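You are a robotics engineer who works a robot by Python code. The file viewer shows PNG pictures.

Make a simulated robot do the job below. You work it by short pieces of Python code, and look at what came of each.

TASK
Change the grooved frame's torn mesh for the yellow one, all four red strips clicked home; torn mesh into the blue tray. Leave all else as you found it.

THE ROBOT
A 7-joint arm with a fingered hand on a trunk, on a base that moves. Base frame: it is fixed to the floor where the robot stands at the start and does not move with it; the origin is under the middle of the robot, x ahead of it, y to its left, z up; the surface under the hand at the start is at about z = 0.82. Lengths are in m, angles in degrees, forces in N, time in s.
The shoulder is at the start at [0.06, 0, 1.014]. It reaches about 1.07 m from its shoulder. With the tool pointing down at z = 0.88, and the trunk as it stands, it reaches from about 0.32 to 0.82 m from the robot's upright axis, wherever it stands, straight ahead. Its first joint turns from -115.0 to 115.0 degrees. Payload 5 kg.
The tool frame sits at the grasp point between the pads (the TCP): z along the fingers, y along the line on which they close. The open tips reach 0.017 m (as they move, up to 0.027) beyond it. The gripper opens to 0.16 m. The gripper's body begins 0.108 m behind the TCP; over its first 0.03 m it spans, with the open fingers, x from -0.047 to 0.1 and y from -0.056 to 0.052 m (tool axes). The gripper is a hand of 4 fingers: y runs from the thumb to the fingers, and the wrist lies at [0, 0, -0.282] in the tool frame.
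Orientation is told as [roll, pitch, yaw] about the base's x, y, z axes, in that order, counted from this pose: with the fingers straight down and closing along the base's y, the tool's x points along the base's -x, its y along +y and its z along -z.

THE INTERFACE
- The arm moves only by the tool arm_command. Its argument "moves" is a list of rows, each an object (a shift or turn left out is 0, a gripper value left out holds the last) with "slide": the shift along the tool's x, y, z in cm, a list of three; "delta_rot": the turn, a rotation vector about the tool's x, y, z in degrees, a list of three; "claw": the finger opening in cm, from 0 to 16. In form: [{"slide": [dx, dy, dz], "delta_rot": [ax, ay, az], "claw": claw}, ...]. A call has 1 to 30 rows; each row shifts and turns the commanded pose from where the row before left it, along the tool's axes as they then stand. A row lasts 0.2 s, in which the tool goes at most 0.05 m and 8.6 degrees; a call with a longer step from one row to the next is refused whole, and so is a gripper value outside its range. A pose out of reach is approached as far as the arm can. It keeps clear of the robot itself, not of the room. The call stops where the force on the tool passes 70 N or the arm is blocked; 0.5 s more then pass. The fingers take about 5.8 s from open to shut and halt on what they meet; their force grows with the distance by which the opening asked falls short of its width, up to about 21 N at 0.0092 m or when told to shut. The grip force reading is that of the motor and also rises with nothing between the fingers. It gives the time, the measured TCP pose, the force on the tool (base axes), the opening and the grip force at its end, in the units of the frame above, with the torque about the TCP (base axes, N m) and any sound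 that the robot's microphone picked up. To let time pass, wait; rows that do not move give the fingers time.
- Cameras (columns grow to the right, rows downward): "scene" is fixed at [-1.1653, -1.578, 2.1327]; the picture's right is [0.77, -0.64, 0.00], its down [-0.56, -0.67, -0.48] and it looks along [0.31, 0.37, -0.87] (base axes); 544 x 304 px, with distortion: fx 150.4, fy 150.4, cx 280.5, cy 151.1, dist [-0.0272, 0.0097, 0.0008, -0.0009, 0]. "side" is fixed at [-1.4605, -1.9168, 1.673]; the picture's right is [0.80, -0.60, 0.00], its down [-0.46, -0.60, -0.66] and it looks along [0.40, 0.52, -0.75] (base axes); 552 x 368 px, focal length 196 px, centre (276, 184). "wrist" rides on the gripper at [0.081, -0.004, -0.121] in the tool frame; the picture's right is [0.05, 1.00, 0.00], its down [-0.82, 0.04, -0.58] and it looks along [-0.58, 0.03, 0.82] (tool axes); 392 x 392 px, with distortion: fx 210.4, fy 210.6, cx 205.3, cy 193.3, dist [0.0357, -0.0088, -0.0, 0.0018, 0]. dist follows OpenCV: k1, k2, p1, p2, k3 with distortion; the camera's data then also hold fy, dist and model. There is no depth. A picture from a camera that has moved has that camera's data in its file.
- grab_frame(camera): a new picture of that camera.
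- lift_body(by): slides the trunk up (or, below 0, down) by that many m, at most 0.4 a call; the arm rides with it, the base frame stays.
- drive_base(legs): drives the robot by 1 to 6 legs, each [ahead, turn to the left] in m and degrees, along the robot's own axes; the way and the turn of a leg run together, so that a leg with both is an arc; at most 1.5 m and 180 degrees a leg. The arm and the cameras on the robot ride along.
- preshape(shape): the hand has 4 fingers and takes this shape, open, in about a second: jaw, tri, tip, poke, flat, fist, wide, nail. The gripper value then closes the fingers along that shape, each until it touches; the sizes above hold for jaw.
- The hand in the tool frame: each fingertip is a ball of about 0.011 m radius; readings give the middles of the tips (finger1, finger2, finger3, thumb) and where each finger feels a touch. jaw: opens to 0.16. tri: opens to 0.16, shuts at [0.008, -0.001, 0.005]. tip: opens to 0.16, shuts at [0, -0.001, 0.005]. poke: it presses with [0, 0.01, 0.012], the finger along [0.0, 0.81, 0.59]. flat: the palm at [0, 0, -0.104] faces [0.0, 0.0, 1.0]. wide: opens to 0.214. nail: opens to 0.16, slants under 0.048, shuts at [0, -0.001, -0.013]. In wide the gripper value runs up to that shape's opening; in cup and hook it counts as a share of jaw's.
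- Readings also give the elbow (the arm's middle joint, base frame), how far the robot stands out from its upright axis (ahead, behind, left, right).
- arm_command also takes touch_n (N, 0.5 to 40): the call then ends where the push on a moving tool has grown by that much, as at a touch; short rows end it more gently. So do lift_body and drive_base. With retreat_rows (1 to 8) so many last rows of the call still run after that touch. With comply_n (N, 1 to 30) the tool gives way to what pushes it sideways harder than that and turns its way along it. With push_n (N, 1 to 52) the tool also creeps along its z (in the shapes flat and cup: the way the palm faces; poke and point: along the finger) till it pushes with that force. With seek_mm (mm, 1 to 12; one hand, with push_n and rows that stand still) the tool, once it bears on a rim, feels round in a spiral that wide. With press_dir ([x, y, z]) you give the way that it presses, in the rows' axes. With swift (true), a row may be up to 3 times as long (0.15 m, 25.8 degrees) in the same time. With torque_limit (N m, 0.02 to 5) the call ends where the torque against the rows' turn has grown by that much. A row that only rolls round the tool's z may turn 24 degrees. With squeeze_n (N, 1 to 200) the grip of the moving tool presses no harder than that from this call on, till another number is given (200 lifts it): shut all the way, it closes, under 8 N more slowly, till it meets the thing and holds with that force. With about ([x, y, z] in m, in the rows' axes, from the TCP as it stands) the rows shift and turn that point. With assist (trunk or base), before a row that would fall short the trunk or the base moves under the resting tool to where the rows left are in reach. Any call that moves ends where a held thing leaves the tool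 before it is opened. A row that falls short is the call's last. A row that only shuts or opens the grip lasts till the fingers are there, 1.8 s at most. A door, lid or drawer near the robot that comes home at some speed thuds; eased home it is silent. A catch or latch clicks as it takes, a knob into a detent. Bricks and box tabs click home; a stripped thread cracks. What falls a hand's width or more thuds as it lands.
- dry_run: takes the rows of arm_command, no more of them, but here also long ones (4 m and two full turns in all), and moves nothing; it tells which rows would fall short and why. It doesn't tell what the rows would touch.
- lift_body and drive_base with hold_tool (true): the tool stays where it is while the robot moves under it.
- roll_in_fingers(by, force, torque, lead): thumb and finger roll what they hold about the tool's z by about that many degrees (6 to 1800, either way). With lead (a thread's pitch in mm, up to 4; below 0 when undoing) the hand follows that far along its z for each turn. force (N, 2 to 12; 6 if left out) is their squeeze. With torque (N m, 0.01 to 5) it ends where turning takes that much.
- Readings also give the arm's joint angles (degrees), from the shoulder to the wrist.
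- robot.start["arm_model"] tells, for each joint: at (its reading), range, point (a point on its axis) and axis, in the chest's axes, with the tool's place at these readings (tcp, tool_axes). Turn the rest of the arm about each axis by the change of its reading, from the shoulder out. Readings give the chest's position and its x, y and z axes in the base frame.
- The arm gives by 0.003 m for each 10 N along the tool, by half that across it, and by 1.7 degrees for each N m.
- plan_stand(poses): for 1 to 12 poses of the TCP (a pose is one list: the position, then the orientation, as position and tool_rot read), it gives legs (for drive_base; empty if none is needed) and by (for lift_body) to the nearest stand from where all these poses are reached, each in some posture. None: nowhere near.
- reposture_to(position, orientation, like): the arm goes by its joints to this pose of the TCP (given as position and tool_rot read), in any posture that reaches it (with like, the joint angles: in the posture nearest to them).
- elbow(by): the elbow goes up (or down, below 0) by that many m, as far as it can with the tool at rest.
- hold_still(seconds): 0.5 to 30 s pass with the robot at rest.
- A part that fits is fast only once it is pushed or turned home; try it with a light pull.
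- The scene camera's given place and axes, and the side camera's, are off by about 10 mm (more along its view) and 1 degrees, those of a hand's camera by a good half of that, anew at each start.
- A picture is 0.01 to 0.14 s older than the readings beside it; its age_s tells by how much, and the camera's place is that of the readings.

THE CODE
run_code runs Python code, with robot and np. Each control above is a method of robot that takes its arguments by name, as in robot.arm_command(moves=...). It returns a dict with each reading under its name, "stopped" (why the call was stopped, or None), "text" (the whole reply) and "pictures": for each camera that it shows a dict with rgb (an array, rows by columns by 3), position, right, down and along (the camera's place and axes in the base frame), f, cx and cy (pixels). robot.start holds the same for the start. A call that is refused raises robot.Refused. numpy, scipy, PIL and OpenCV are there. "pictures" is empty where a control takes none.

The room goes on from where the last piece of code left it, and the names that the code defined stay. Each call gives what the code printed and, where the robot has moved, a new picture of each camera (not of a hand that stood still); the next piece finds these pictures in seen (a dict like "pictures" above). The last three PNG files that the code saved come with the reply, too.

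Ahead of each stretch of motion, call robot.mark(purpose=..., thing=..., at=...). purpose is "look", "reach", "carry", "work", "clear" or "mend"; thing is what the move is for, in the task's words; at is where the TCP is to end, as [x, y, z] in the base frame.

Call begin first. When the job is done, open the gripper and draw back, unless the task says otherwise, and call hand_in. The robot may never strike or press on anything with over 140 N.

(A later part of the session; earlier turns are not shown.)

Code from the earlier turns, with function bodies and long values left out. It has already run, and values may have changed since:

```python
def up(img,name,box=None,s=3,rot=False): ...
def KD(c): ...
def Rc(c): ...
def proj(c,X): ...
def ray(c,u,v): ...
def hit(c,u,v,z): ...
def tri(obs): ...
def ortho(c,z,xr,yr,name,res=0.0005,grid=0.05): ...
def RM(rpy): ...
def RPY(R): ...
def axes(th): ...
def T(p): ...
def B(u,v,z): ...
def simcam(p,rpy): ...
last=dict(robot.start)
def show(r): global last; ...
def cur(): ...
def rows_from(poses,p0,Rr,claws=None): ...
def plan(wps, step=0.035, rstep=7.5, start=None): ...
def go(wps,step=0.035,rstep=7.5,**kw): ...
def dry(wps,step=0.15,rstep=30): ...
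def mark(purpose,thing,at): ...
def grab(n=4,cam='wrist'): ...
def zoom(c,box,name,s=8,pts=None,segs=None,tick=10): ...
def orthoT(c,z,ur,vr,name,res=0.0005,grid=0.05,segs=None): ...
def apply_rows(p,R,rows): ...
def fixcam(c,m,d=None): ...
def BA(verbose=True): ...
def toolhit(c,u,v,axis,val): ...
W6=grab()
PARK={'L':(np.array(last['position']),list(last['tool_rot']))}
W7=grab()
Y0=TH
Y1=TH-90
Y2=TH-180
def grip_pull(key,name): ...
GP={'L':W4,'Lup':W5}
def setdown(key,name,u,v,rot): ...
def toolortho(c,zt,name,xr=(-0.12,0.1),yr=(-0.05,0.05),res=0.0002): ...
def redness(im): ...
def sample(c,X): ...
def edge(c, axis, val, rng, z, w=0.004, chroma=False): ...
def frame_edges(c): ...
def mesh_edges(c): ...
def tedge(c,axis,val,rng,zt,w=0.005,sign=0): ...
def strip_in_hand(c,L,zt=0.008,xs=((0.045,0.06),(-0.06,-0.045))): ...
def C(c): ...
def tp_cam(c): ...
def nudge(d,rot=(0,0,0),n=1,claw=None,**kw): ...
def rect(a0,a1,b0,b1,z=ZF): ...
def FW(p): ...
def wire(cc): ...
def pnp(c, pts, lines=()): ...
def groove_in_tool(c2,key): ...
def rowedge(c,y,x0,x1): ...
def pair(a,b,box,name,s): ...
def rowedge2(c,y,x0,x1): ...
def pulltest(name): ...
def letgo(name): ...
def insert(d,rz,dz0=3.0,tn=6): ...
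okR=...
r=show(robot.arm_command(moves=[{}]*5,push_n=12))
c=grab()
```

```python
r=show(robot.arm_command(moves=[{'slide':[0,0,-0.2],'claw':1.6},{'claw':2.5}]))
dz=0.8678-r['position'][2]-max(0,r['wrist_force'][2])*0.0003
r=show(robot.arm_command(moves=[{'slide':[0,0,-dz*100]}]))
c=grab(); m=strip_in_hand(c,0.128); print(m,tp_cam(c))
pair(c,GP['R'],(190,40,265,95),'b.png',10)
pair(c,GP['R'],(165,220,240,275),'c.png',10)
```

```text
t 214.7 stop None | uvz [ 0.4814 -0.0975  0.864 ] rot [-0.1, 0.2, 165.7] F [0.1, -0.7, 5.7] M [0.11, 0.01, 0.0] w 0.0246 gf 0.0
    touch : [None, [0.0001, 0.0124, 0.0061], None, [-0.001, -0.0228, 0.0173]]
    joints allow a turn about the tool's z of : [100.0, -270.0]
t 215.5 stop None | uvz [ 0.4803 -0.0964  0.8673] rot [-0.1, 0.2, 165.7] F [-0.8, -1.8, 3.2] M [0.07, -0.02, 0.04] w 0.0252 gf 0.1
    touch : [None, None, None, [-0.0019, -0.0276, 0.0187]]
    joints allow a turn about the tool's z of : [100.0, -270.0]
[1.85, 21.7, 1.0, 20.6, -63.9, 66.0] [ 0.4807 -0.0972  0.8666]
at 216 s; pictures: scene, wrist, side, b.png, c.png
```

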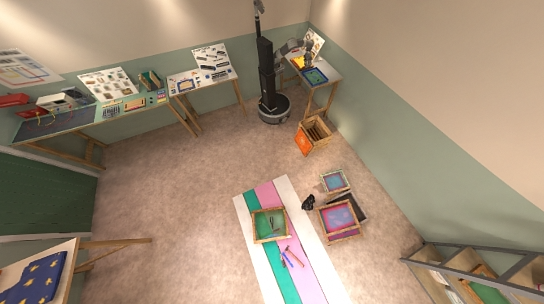

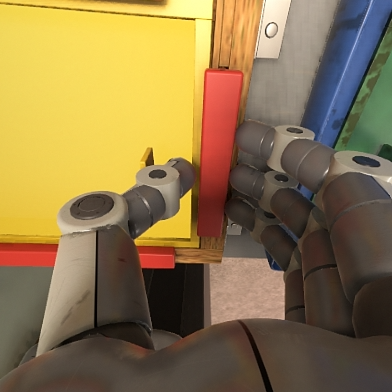

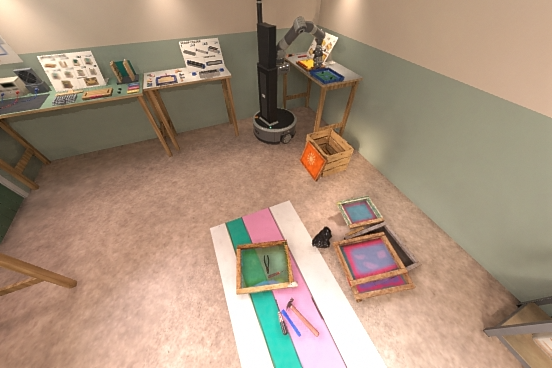

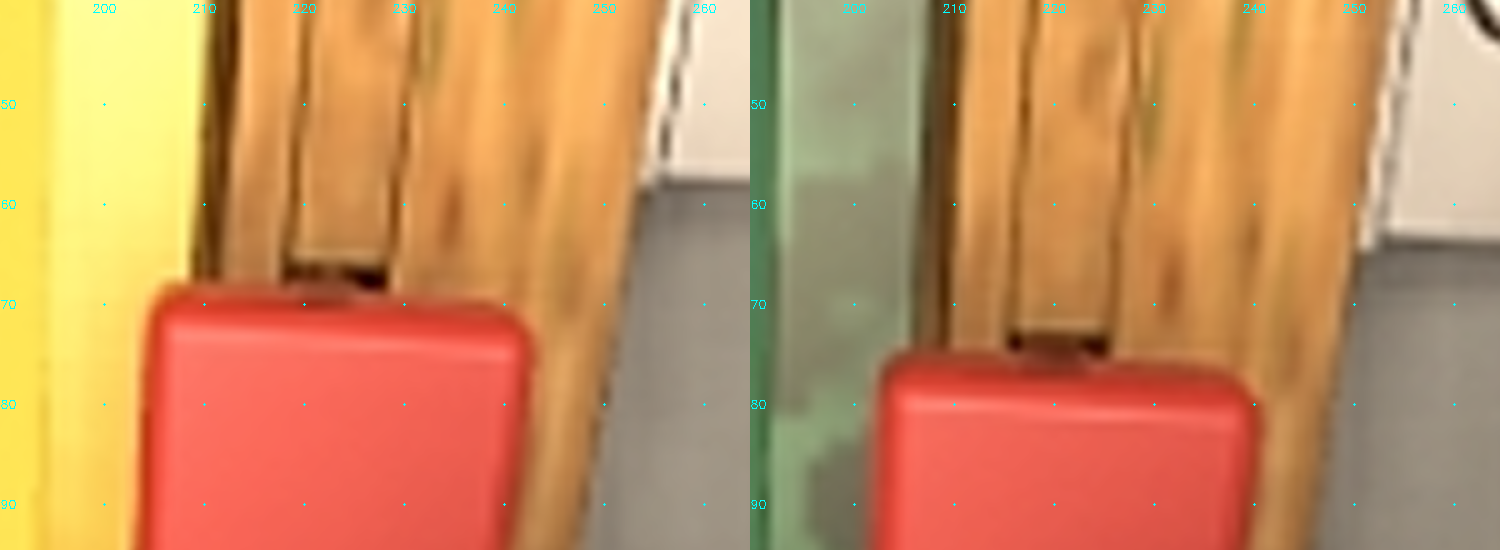

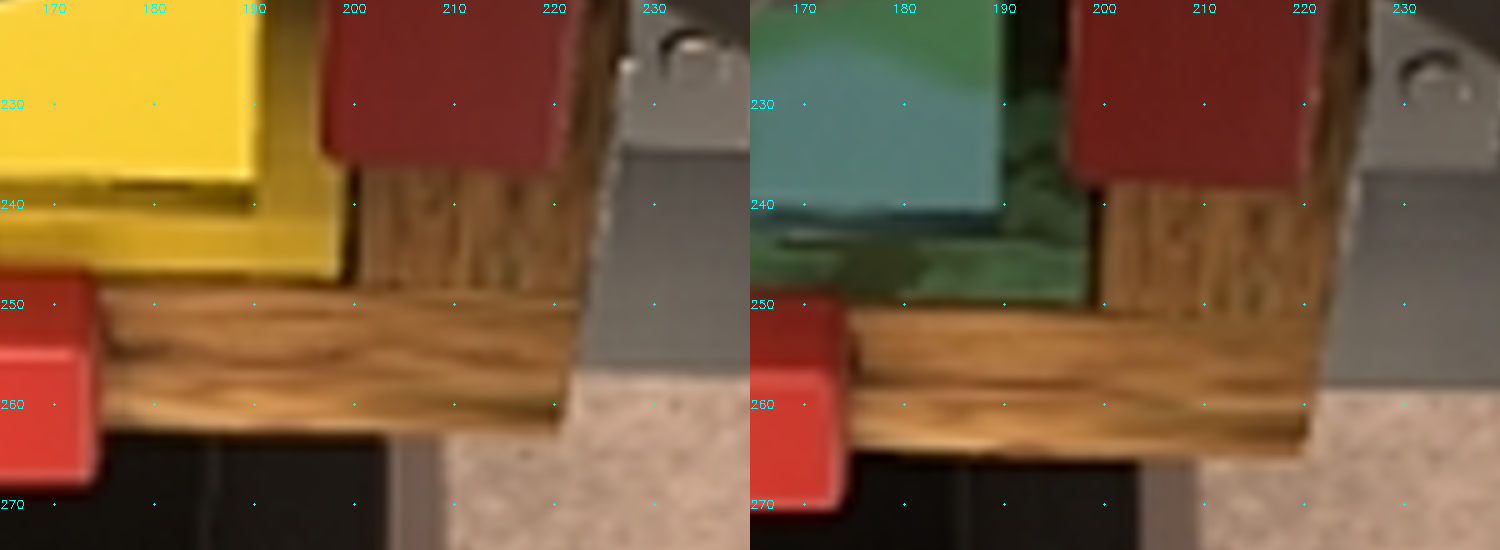

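```python
r=nudge([0.3,0.6,-3.2])
c=grab(); m=strip_in_hand(c,0.128); print(m,tp_cam(c))
if m[5]-m[4]<128.9:
    r=show(robot.arm_command(moves=[{'claw':0},{}]))
    snapped='snap' in str(r.get('heard'))
    if not snapped:
        r=show(robot.arm_command(moves=[{'slide':[0,0,0.07]}]*10,touch_n=9))
        snapped='snap' in str(r.get('heard'))
    c=grab(); print(snapped,strip_in_hand(c,0.128),tp_cam(c))
pair(c,GP['R'],(190,40,265,95),'b.png',10)
pair(c,GP['R'],(165,220,240,275),'c.png',10)
```

```text
t 216.2 stop None | uvz [ 0.4812 -0.0984  0.8688] rot [-0.1, 0.2, 165.8] F [-1.1, 0.1, -0.8] M [-0.01, 0.01, -0.05] w 0.0243 gf 0.1
    joints allow a turn about the tool's z of : [100.0, -270.0]
[0.6, 21.4, -0.1, 20.2, -61.8, 65.9] [ 0.481  -0.098   0.8682]
t 217.4 stop None | uvz [ 0.4813 -0.0985  0.8688] rot [0.1, 0.0, 165.6] F [0.0, 0.2, 0.3] M [-0.02, -0.05, -0.03] w 0.0185 gf 20.6
    mean force : [-0.2, -0.31, 0.17]
    touch : [[0.0303, 0.0108, 0.0069], [0.0008, 0.0103, 0.0072], [-0.03, 0.0104, 0.0073], [-0.0003, -0.0118, 0.0071]]
    joints allow a turn about the tool's z of : [100.0, -270.0]
t 219.8 stop stopped in row 10: the force on the tool changed by as much as was asked; the commanded pose now lies on the row's line, as far along as the tool got | uvz [ 0.481  -0.0997  0.867 ] rot [0.0, 0.0, 165.6] F [-0.4, -1.1, 1.8] M [0.02, 0.01, 0.0] w 0.0179 gf 21.3
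    touch : [[0.0297, 0.0108, 0.0068], [0.0003, 0.0112, 0.007], [-0.0309, 0.0099, 0.0064], [-0.0002, -0.0117, 0.007]]
    joints allow a turn about the tool's z of : [100.0, -270.0]
    heard : snap
    stopped in row 10 : the force on the tool changed by as much as was asked; the commanded pose now lies on the row's line, as far along as the tool got
True [0.45, 21.3, -0.2, 20.2, -62.4, 65.8] [ 0.4802 -0.0987  0.8679]
at 220 s; pictures: scene, wrist, side, b.png, c.png
```

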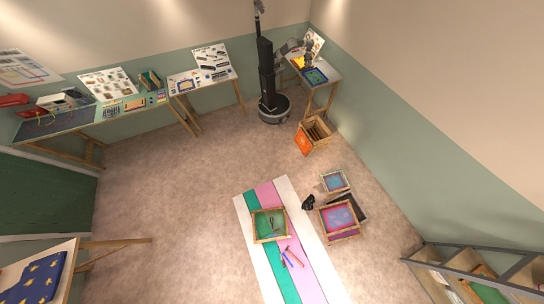

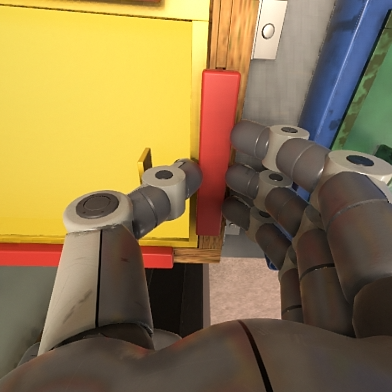

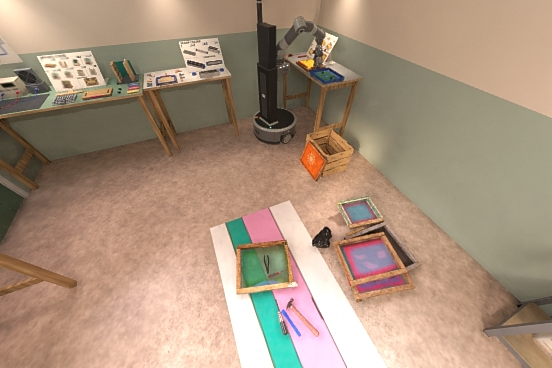

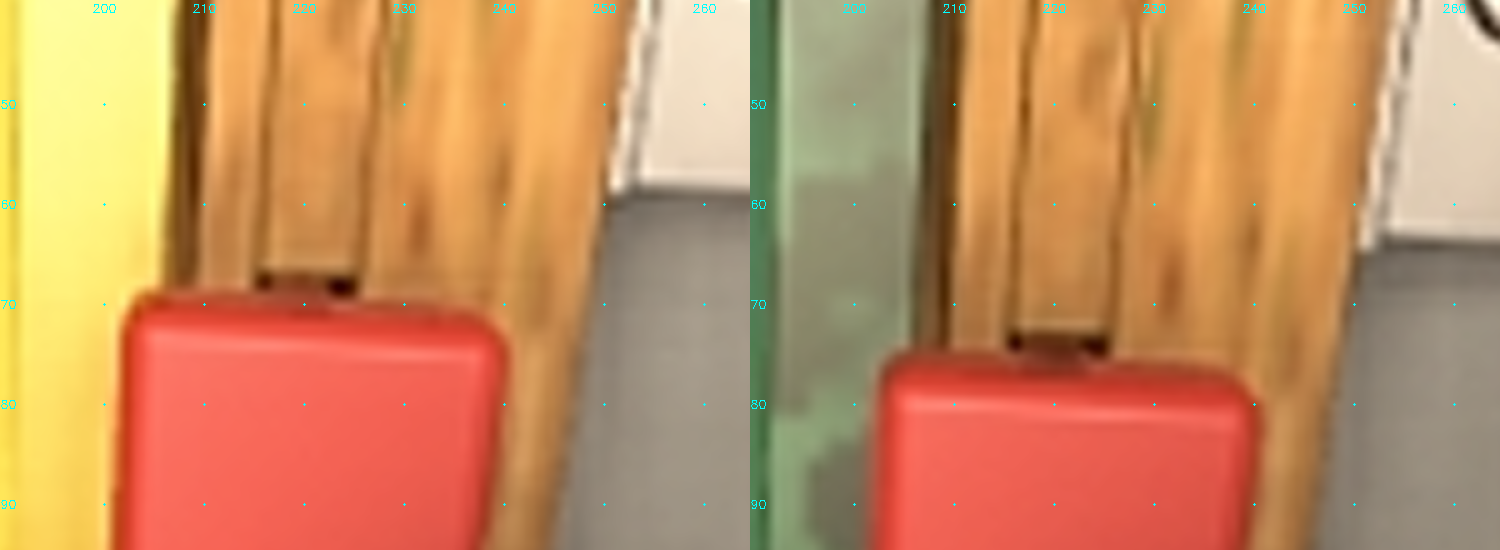

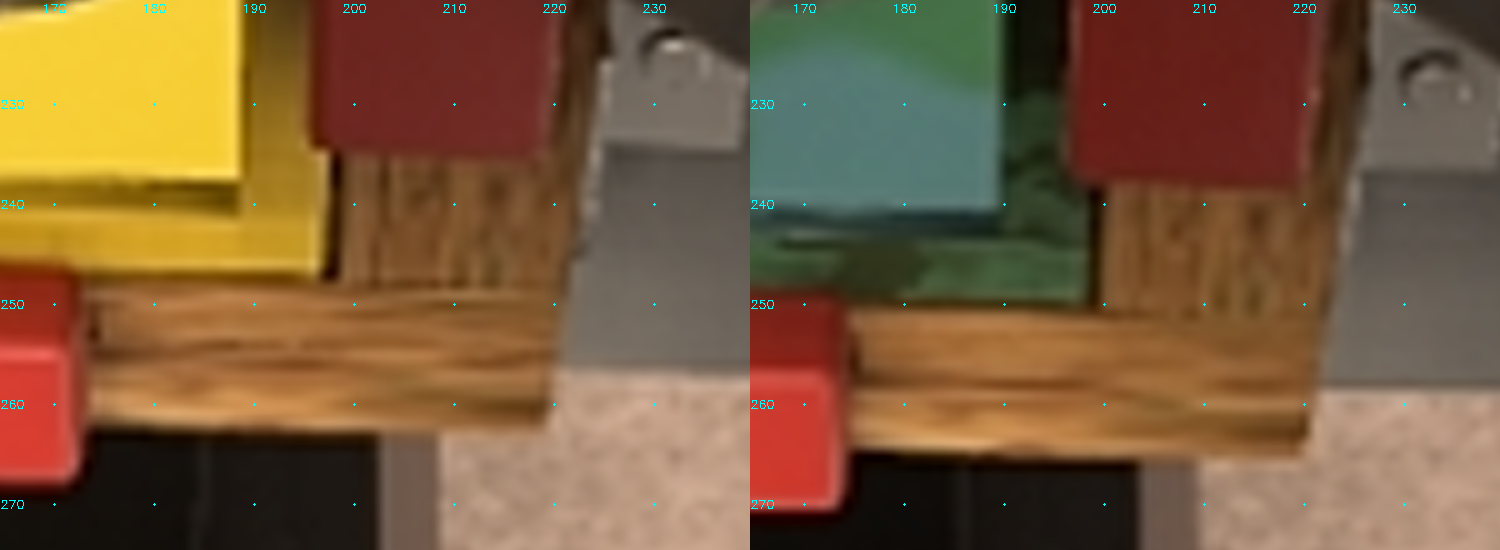

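```python
if pulltest('right short red strip'):
    letgo('right short red strip')
    pL=T(PARK['L'][0])
    mark('reach','left short red strip',PARK['L'][0])
    r=go([(B(0.484,-0.08,0.912),[0,0,Y2+8],3.1),(B(0.515,0.125,0.915),[0,0,Y1]),(B(0.543,0.335,0.905),[0,0,Y0-8]),(B(pL[0]-0.0015,pL[1],0.88),[0,0,Y0],None,0.02),(B(pL[0]-0.0015,pL[1],0.862),None,None,0.007)],rstep=8.3)
    c=grab(); zc=(r['position'][2]+tp_cam(c)[2])/2; m=strip_in_hand(c,0.128,zc-0.8373); print(m,tp_cam(c)); zoom(c,(0,0,392,330),'a.png',s=3,tick=20)
    print(strip_in_hand(W7,0.128),strip_in_hand(W6,0.128))
```

```text
t 221.1 stop None | uvz [ 0.481  -0.0998  0.8673] rot [-0.2, 0.1, 165.8] F [-1.0, -0.7, 0.3] M [0.1, -0.02, 0.01] w 0.0179 gf 21.6
    mean force : [-0.16, 0.23, 0.23]
    touch : [[0.0303, 0.0094, 0.0069], [0.0005, 0.0103, 0.0071], [-0.0302, 0.0102, 0.0065], [0.0002, -0.0116, 0.0068]]
    joints allow a turn about the tool's z of : [100.0, -270.0]
at 221 s; pictures: scene, wrist, side
```

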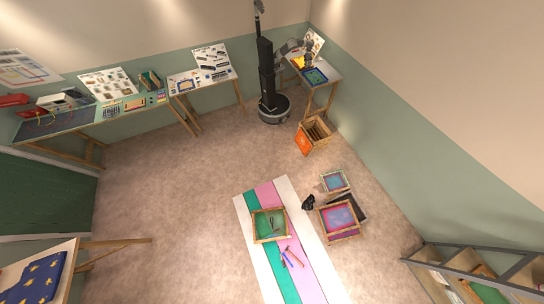

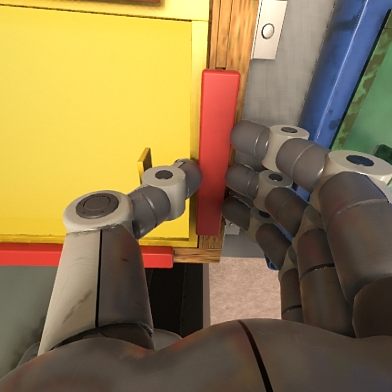

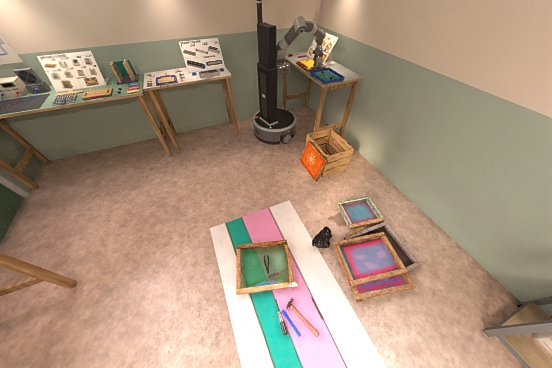

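```python
r=show(robot.arm_command(moves=[{'slide':[0,0,-0.035]}]*3+[{},{},{}]))
def to_L():
    global c,m,r
    letgo('right short red strip')
    pL=T(PARK['L'][0])
    mark('reach','left short red strip',PARK['L'][0])
    r=go([(B(0.484,-0.08,0.912),[0,0,Y2+8],3.1),(B(0.515,0.125,0.915),[0,0,Y1]),(B(0.543,0.335,0.905),[0,0,Y0-8]),(B(pL[0]-0.0015,pL[1],0.88),[0,0,Y0],None,0.02),(B(pL[0]-0.0015,pL[1],0.862),None,None,0.007)],rstep=8.3)
    c=grab(); zc=(r['position'][2]+tp_cam(c)[2])/2; m=strip_in_hand(c,0.128,zc-0.8373); print(m,tp_cam(c)); zoom(c,(0,0,392,330),'a.png',s=3,tick=20)
    print(strip_in_hand(W7,0.128),strip_in_hand(W6,0.128))
if ('heard' not in r) and r['mean force'][2]<-1.5: to_L()
```

```text
t 222.4 stop None | uvz [ 0.481  -0.0998  0.8673] rot [-0.2, 0.2, 165.8] F [0.2, 0.5, 1.3] M [0.07, 0.0, 0.0] w 0.0179 gf 21.4
    mean force : [-0.01, 0.4, 0.46]
    touch : [[0.0299, 0.0106, 0.0063], [-0.0003, 0.0094, 0.0069], [-0.0305, 0.0106, 0.0071], [0.0001, -0.0124, 0.0068]]
    joints allow a turn about the tool's z of : [100.0, -270.0]
at 222 s; pictures: scene, wrist, side
```

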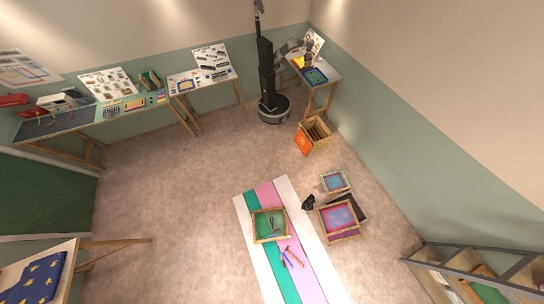

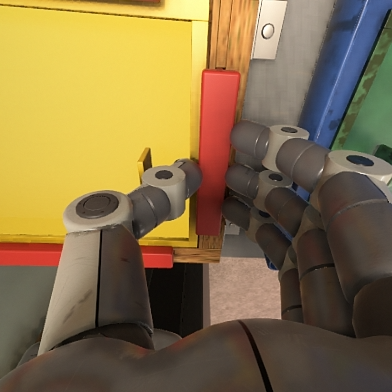

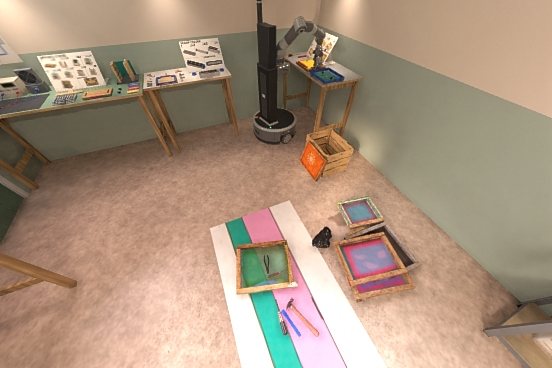

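```python
r=show(robot.arm_command(moves=[{'slide':[0,0,-0.03]}]*12,touch_n=2.5))
c=grab(); print(strip_in_hand(c,0.128),tp_cam(c))
pair(c,GP['R'],(165,220,240,275),'c.png',10)
```

```text
t 223.7 stop stopped in row 4: the force on the tool changed by as much as was asked; the commanded pose now lies on the row's line, as far along as the tool got | uvz [ 0.481  -0.0998  0.8672] rot [-0.2, 0.2, 165.7] F [-0.8, 0.1, 0.7] M [0.08, 0.02, 0.0] w 0.0179 gf 21.1
    touch : [[0.0305, 0.01, 0.008], [-0.0004, 0.0104, 0.0072], [-0.0302, 0.0107, 0.0069], [0.0005, -0.0119, 0.0075]]
    joints allow a turn about the tool's z of : [100.0, -270.0]
    stopped in row 4 : the force on the tool changed by as much as was asked; the commanded pose now lies on the row's line, as far along as the tool got
[0.35, 21.3, -0.3, 20.2, -61.9, 65.8] [ 0.4808 -0.0985  0.8678]
at 224 s; pictures: scene, wrist, side, c.png
```

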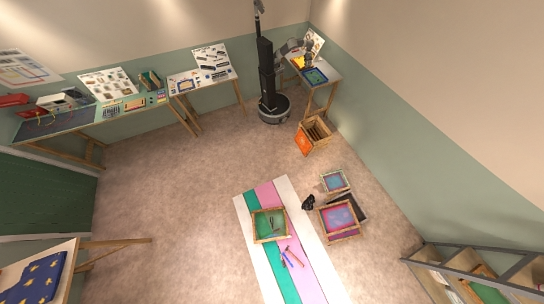

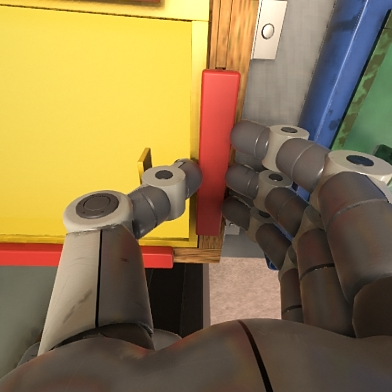

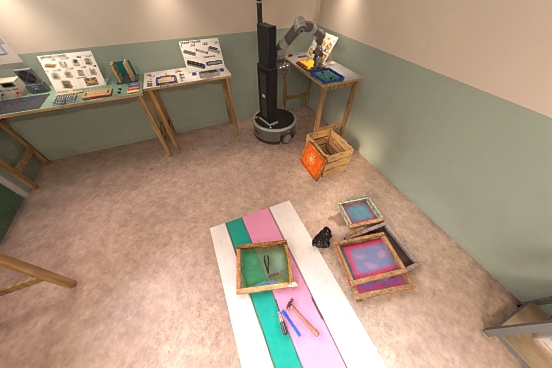

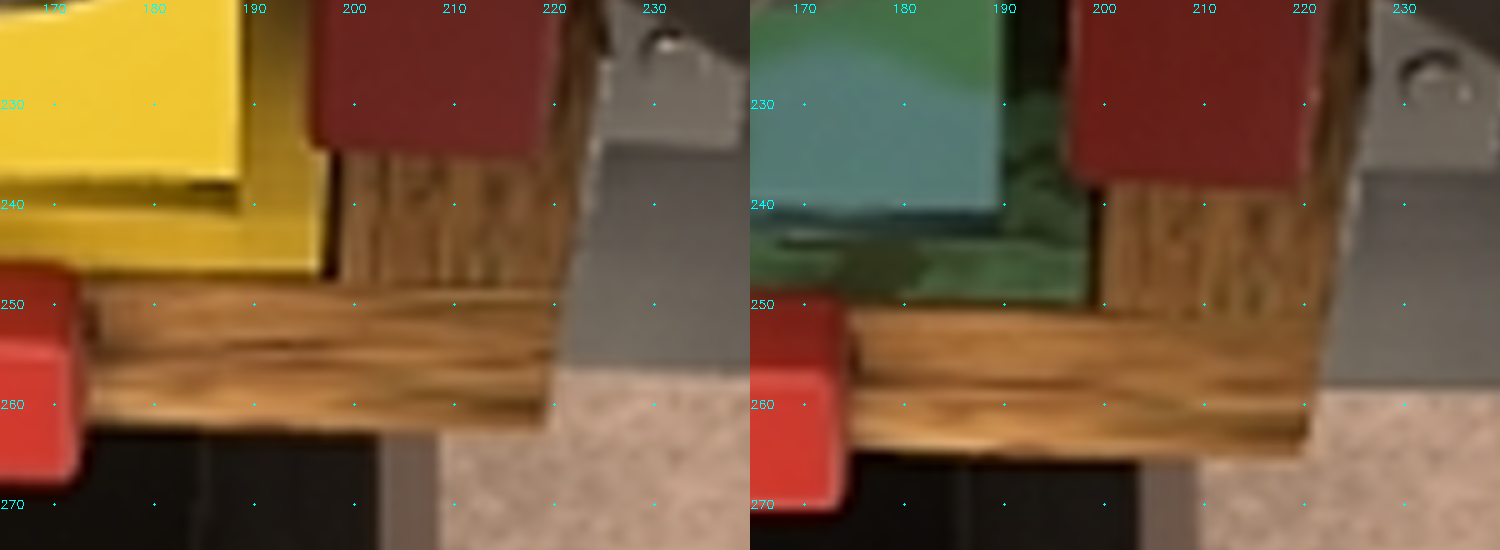

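```python
to_L()
```

```text
t 225.4 stop None | uvz [ 0.4801 -0.1006  0.8978] rot [-0.1, 0.2, 165.7] F [0.4, 0.3, 0.3] M [0.01, 0.04, -0.01] w 0.0272 gf 0.2
    joints allow a turn about the tool's z of : [100.0, -260.0]
t 231.1 stop None | uvz [0.5439 0.3629 0.8607] rot [-0.2, 0.3, -14.3] F [1.2, 1.4, 0.8] M [0.0, -0.01, 0.0] w 0.0308 gf 0.1
    joints allow a turn about the tool's z of : [220.0, -120.0]
[-1.6, 21.8, -2.0, 21.4, -66.7, 62.4] [0.5446 0.3633 0.8609]
[0.45, 21.9, 0.75, 21.3, -62.8, 66.2] [-0.05, 21.7, 0.4, 21.4, -62.8, 66.2]
at 231 s; pictures: scene, wrist, side, a.png
```

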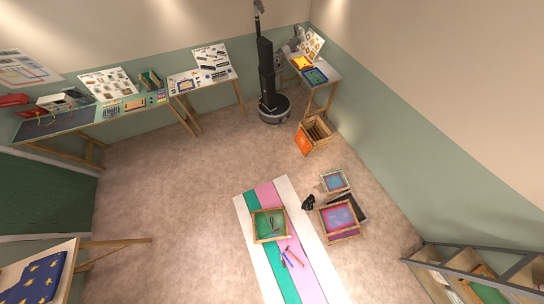

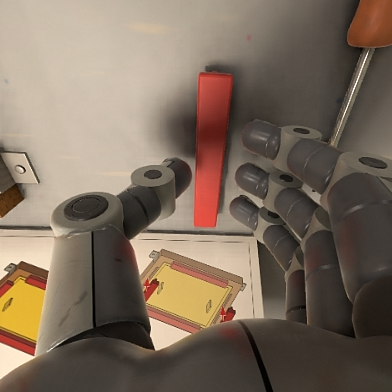

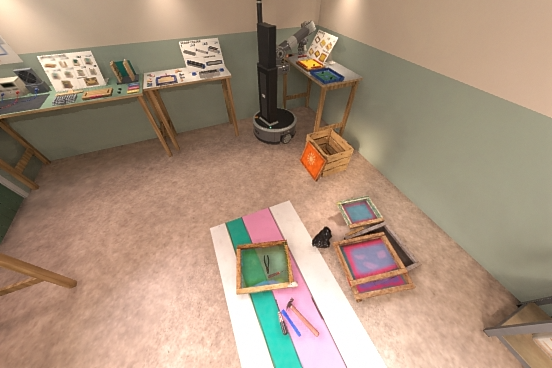

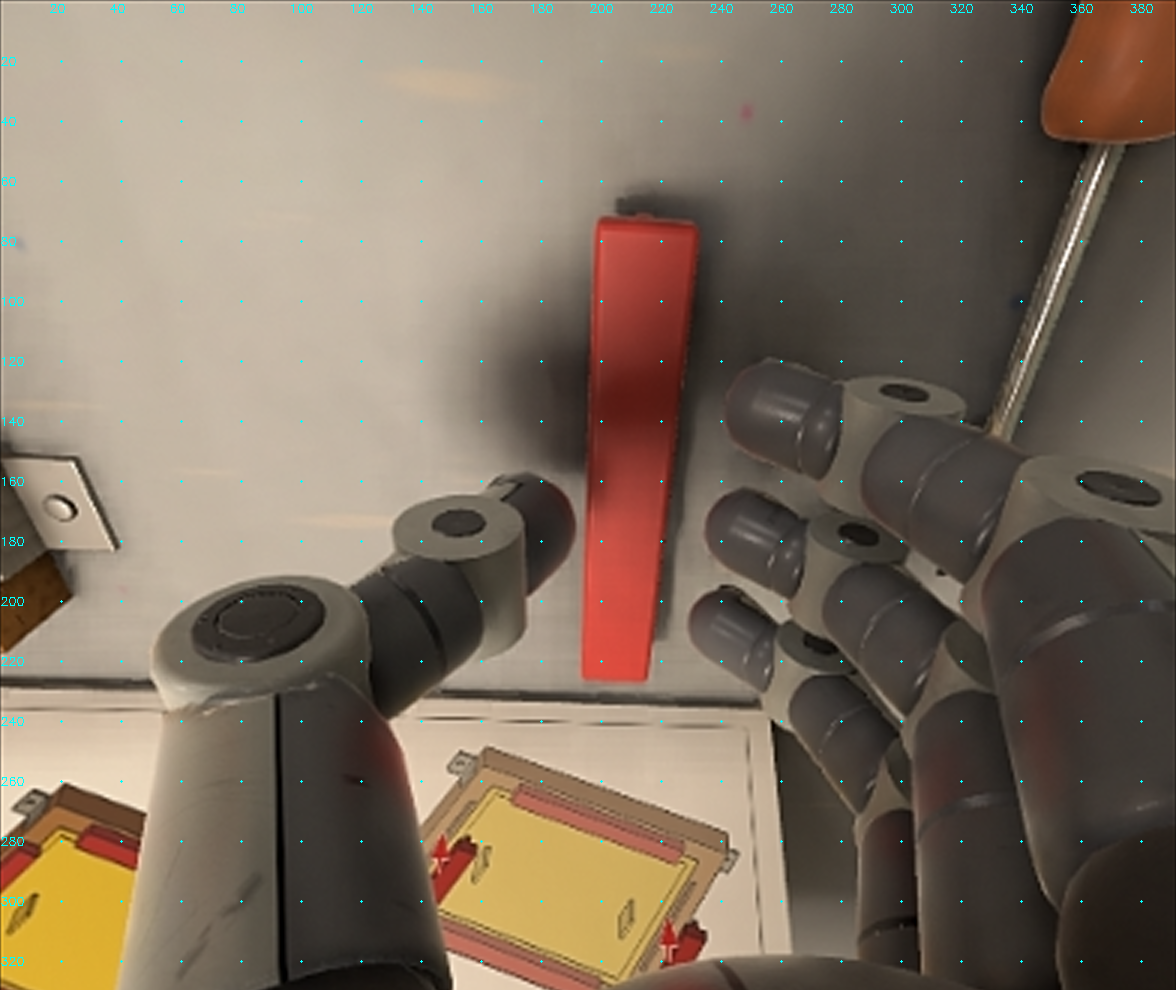

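```python
r=nudge([-1.7,-1.9,13.5],rot=(0,0,0.1),n=4)
c=grab(); m=strip_in_hand(c,0.128); print(m,tp_cam(c))
if -0.4<(m[0]+m[2])/2<1.7 and 127.0<m[5]-m[4]<128.5:
    r=show(robot.arm_command(moves=[{'claw':0},{}]))
    c=grab(); GP['L2']=c; print(strip_in_hand(c,0.128),tp_cam(c))
pair(c,W6,(160,50,280,250),'a.png',5)
```

```text
t 232.1 stop None | uvz [0.5463 0.3613 0.8481] rot [-0.2, 0.3, -14.3] F [-0.2, 0.2, -0.2] M [-0.02, -0.02, -0.01] w 0.0308 gf 0.0
    joints allow a turn about the tool's z of : [220.0, -120.0]
[-0.25, 21.5, -0.55, 21.1, -63.7, 64.3] [0.5463 0.3605 0.8474]
at 232 s; pictures: scene, wrist, side, a.png
```

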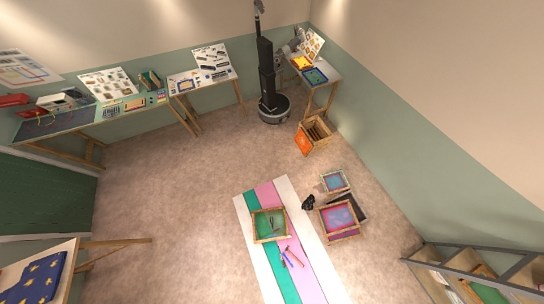

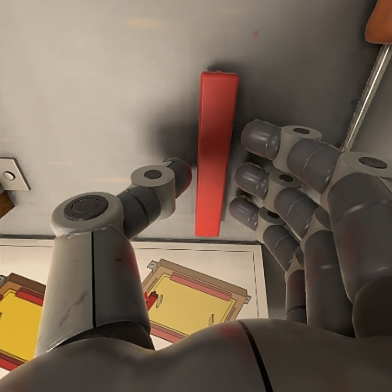

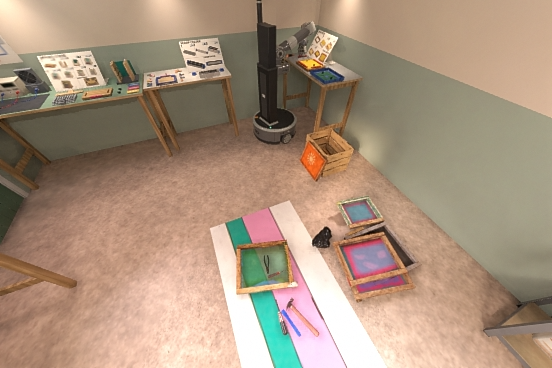

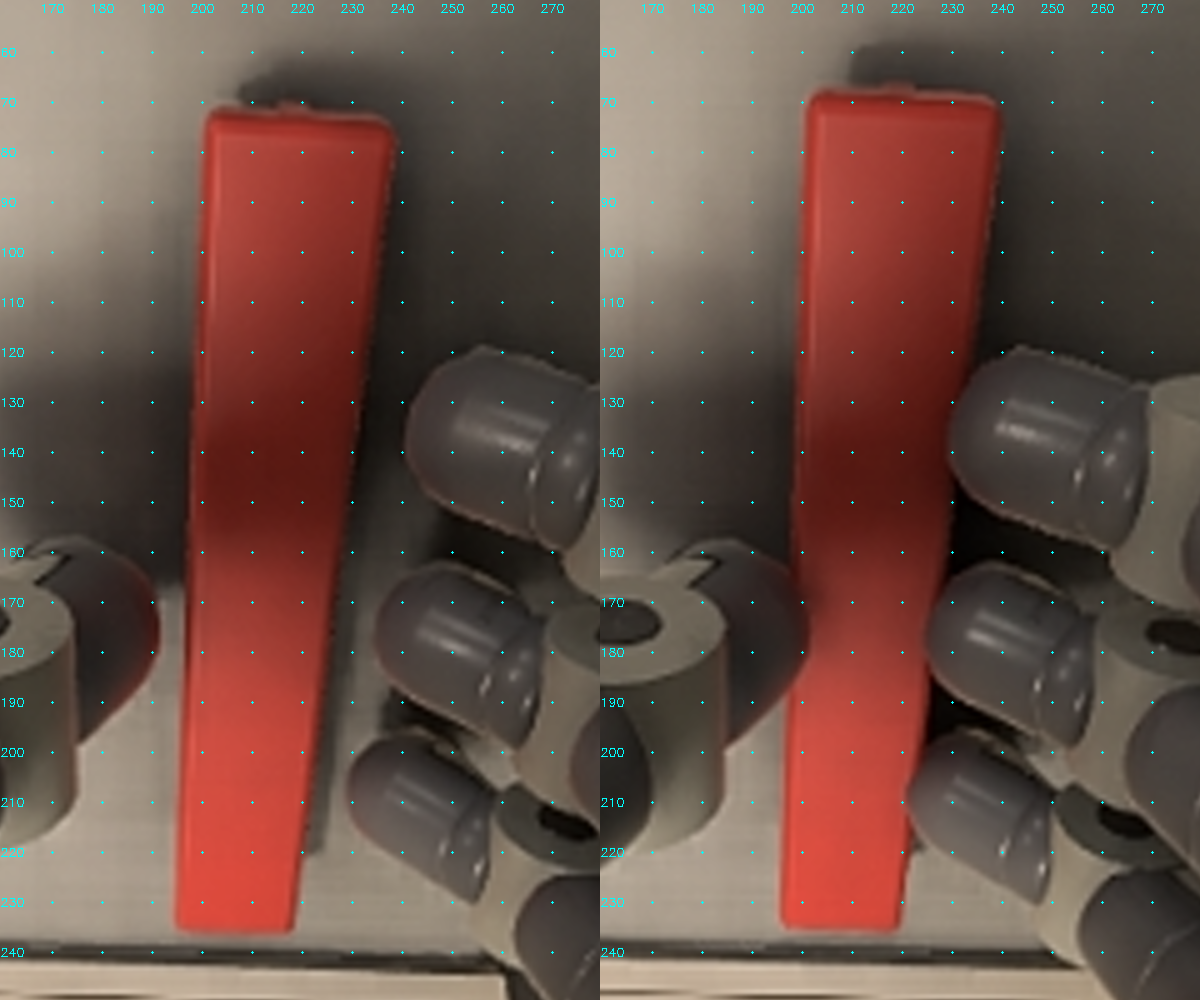

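```python
r=show(robot.arm_command(moves=[{'slide':[0,-0.11,0],'claw':2.6},{},{'claw':0},{}]))
c=grab(); GP['L2']=c; print(strip_in_hand(c,0.128),tp_cam(c))
pair(c,W6,(160,50,280,250),'a.png',5)
```

```text
t 234.4 stop None | uvz [0.5446 0.361  0.8482] rot [-0.1, 0.2, -14.2] F [0.3, 0.9, 6.0] M [-0.02, -0.03, -0.01] w 0.0098 gf 5.1
    mean force : [0.25, 0.24, 1.4]
    touch : [[0.0306, 0.002, 0.0115], [-0.0005, 0.0018, 0.0084], [-0.0313, 0.0038, 0.0118], [0.0024, -0.0065, 0.0096]]
    joints allow a turn about the tool's z of : [220.0, -120.0]
[-5.0, 21.0, -3.7, 20.4, -61.3, 63.7] [0.545  0.3613 0.8503]
at 234 s; pictures: scene, wrist, side, a.png
```

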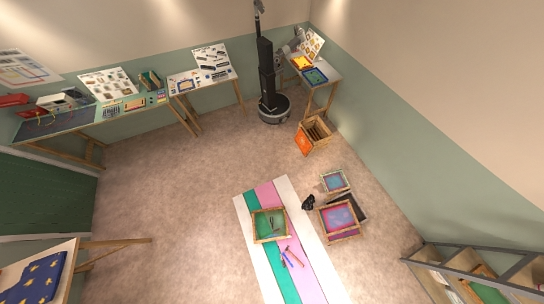

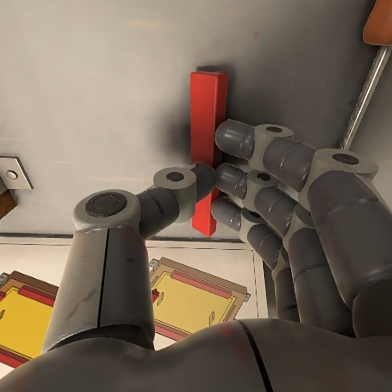

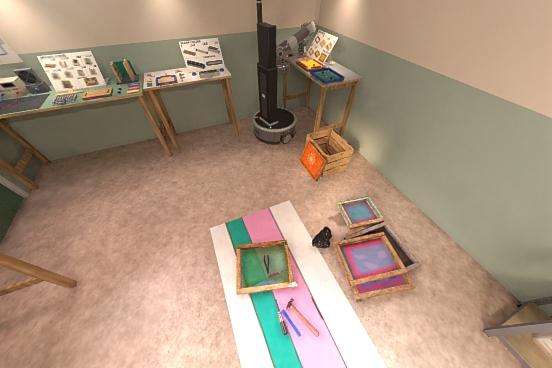

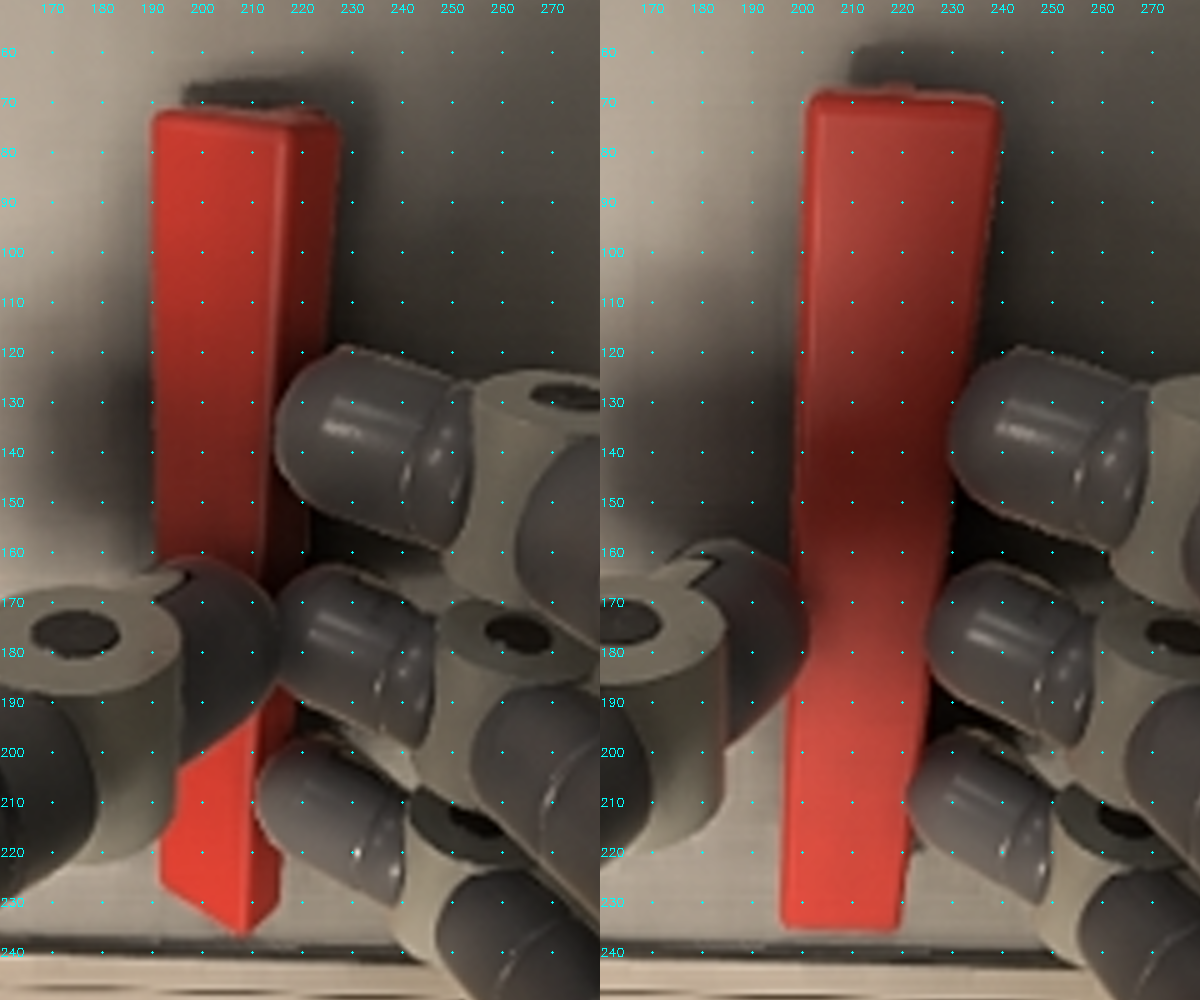

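```python
print(last['fingertips'])
mark('mend','left short red strip',np.array(last['position'])+[0,0,0.008])
r=show(robot.arm_command(moves=[{'slide':[0,0,-0.2],'claw':3.6},{'slide':[0,0,-0.2]},{'slide':[0,0,-0.2]},{'slide':[0,0,-0.2]},{'slide':[0,0.2,-0.2]},{'slide':[0,0.3,0]},{'claw':3.6}]))
print(r['fingertips'])
c=grab(6); print(tp_cam(c))
zoom(c,(140,50,260,250),'a.png',s=6,tick=10)
zoom(c,(170,55,235,90),'b.png',s=16,tick=5)
zoom(c,(170,205,235,240),'c.png',s=16,tick=5)
```

```text
[[0.0294, 0.0095, 0.0041], [-0.0006, 0.0097, 0.0052], [-0.0298, 0.0114, 0.0041], [0.0001, -0.0113, -0.0007]]
t 236.0 stop None | uvz [0.546  0.3644 0.8582] rot [-0.3, 0.3, -14.3] F [-0.6, -0.3, 0.0] M [0.01, -0.02, -0.02] w 0.0353 gf 0.0
    joints allow a turn about the tool's z of : [220.0, -120.0]
[[0.0304, 0.0285, 0.0061], [-0.0002, 0.0284, 0.0065], [-0.0297, 0.0282, 0.006], [0.0, -0.03, 0.0041]]
[0.546  0.3655 0.8575]
at 236 s; pictures: scene, wrist, side, a.png, b.png, c.png
```

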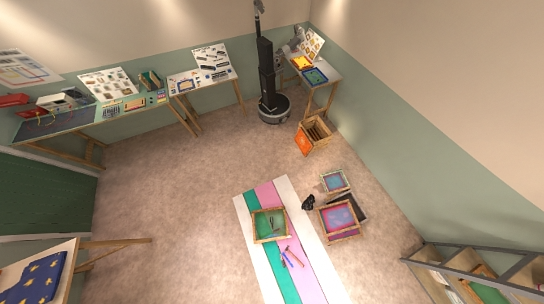

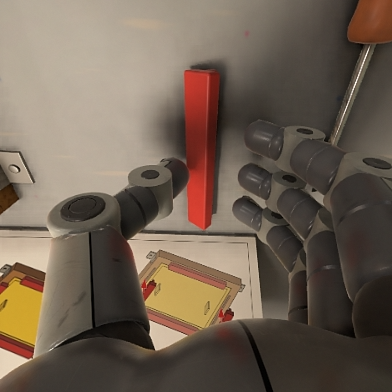

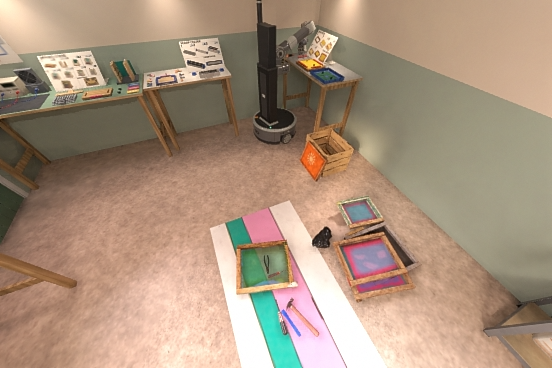

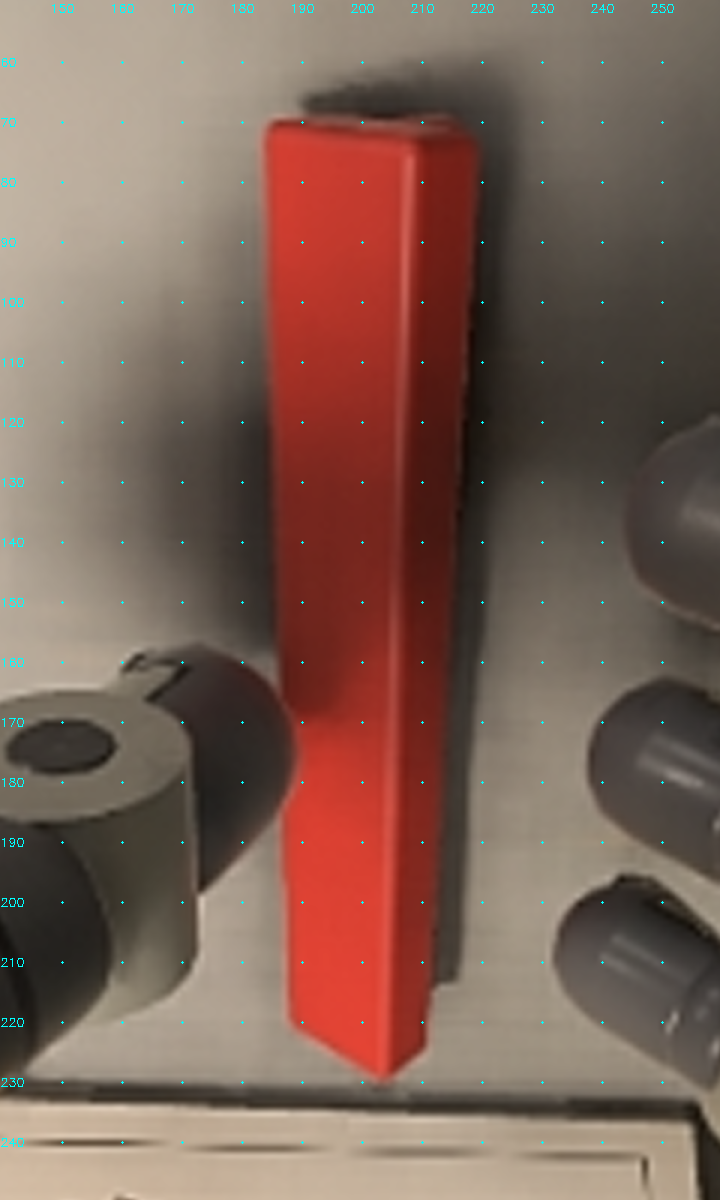

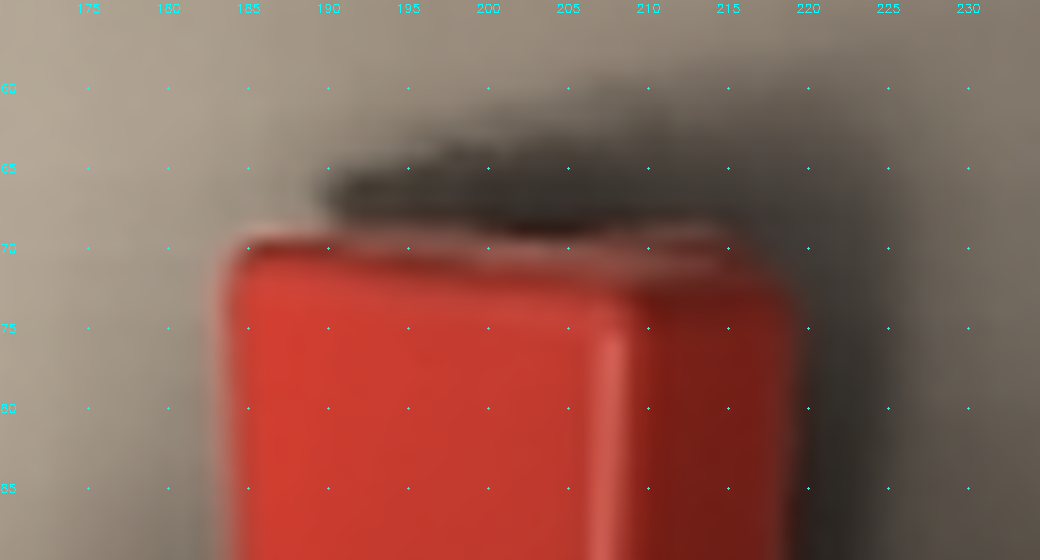

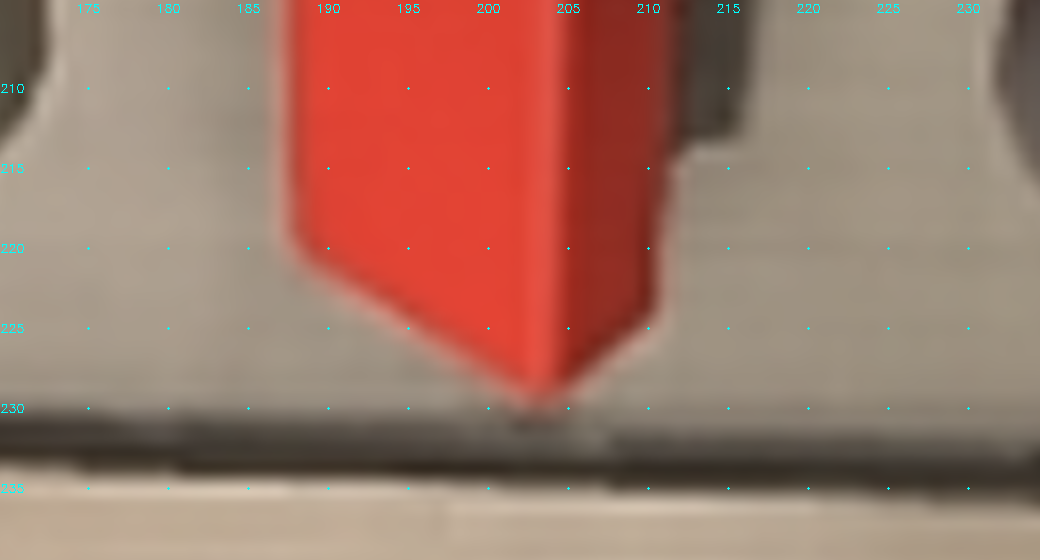

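```python
cT=c
xn=toolhit(c,208.8,72.3,2,0.018)[0]; xf=xn-0.1285; print(xn,xf)
for n,p in (('TL',(187.0,219.8)),('TR',(203.3,230.5)),('BR',(210.9,224.6))):
    q=toolhit(c,*p,0,xf); print(n,(q*1000).round(1),'h',round((c['tp']+c['tR']@q)[2]-0.8178,4))
for n,p,z in (('TL',(183.4,74),0.032),('TR',(208.6,76),0.0175),('BR',(219.2,75),0.025),('tongue',(214.5,69),0.039)):
    print(n,'near',(toolhit(c,*p,2,z)*1000).round(1))
# thumb outline
for p in ((189,175),(173,157),(163,158),(160,162),(186,165),(186,186)): print(p,(toolhit(c,*p,0,0.0)*1000).round(1))
zoom(c,(130,145,200,205),'a.png',s=14,tick=5)
```

```text
0.0633868175040769 -0.0651131824959231
TL [-65.1 -19.2  30.3] h 0.0098
TR [-65.1  -3.1  16.3] h 0.0238
BR [-65.1   4.3  24.6] h 0.0155
TL near [ 60.3 -22.1  32. ]
TR near [61.6 -6.1 17.5]
BR near [61.6  0.6 25. ]
tongue near [63.5 -1.8 39. ]
(189, 175) [  0.  -16.6   6.6]
(173, 157) [  0.  -31.3  34.8]
(163, 158) [  0.  -39.1  32.1]
(160, 162) [  0.  -40.3  24.8]
(186, 165) [ -0.  -19.7  21.7]
(186, 186) [  0.  -17.9  -8. ]
at 236 s; pictures: a.png
```

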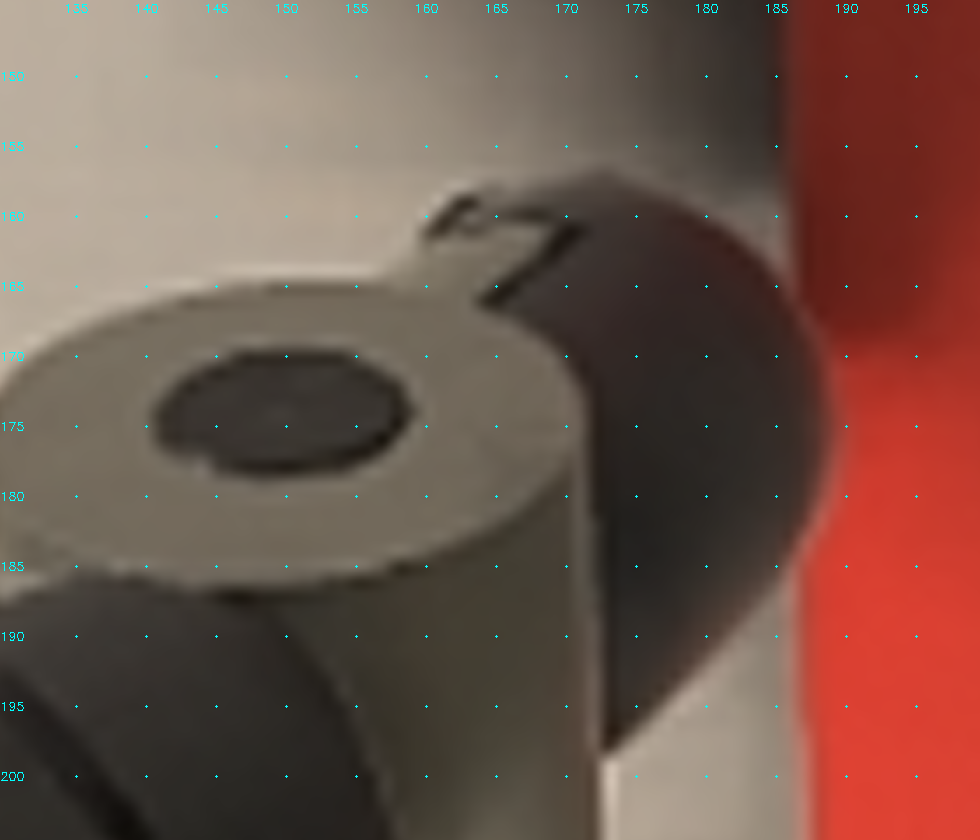

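```python
r=nudge([0,15.0,-0.5],rot=(0,0,-1.2),n=3)
r=show(robot.arm_command(moves=[{'slide':[0,0,0.06]}]*14,touch_n=1.5)); print(r['fingertips'])
def tilt_view():
    global c
    c=grab(4); print(tp_cam(c))
    zoom(c,(120,50,260,250),'a.png',s=5,tick=10)
    zoom(c,(135,55,215,90),'b.png',s=13,tick=5)
    zoom(c,(140,205,220,245),'c.png',s=13,tick=5)
tilt_view()
```

```text
t 237.1 stop None | uvz [0.5458 0.3802 0.8591] rot [-0.2, 0.2, -13.4] F [-0.3, 0.1, 0.0] M [0.0, -0.04, -0.03] w 0.0354 gf 0.0
    joints allow a turn about the tool's z of : [220.0, -120.0]
t 239.9 stop stopped in row 12: the force on the tool changed by as much as was asked; the commanded pose now lies on the row's line, as far along as the tool got | uvz [0.5455 0.3802 0.855 ] rot [-0.3, 0.2, -13.4] F [-0.4, -0.1, 1.5] M [-0.01, 0.0, -0.02] w 0.0356 gf 0.0
    touch : [None, None, None, [-0.0002, -0.0242, 0.0128]]
    joints allow a turn about the tool's z of : [220.0, -120.0]
    stopped in row 12 : the force on the tool changed by as much as was asked; the commanded pose now lies on the row's line, as far along as the tool got
[[0.0304, 0.0285, 0.0061], [-0.0002, 0.0284, 0.0065], [-0.0297, 0.0282, 0.006], [-0.0002, -0.0304, 0.0051]]
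[0.5453 0.38   0.8541]
at 240 s; pictures: scene, wrist, side, a.png, b.png, c.png
```

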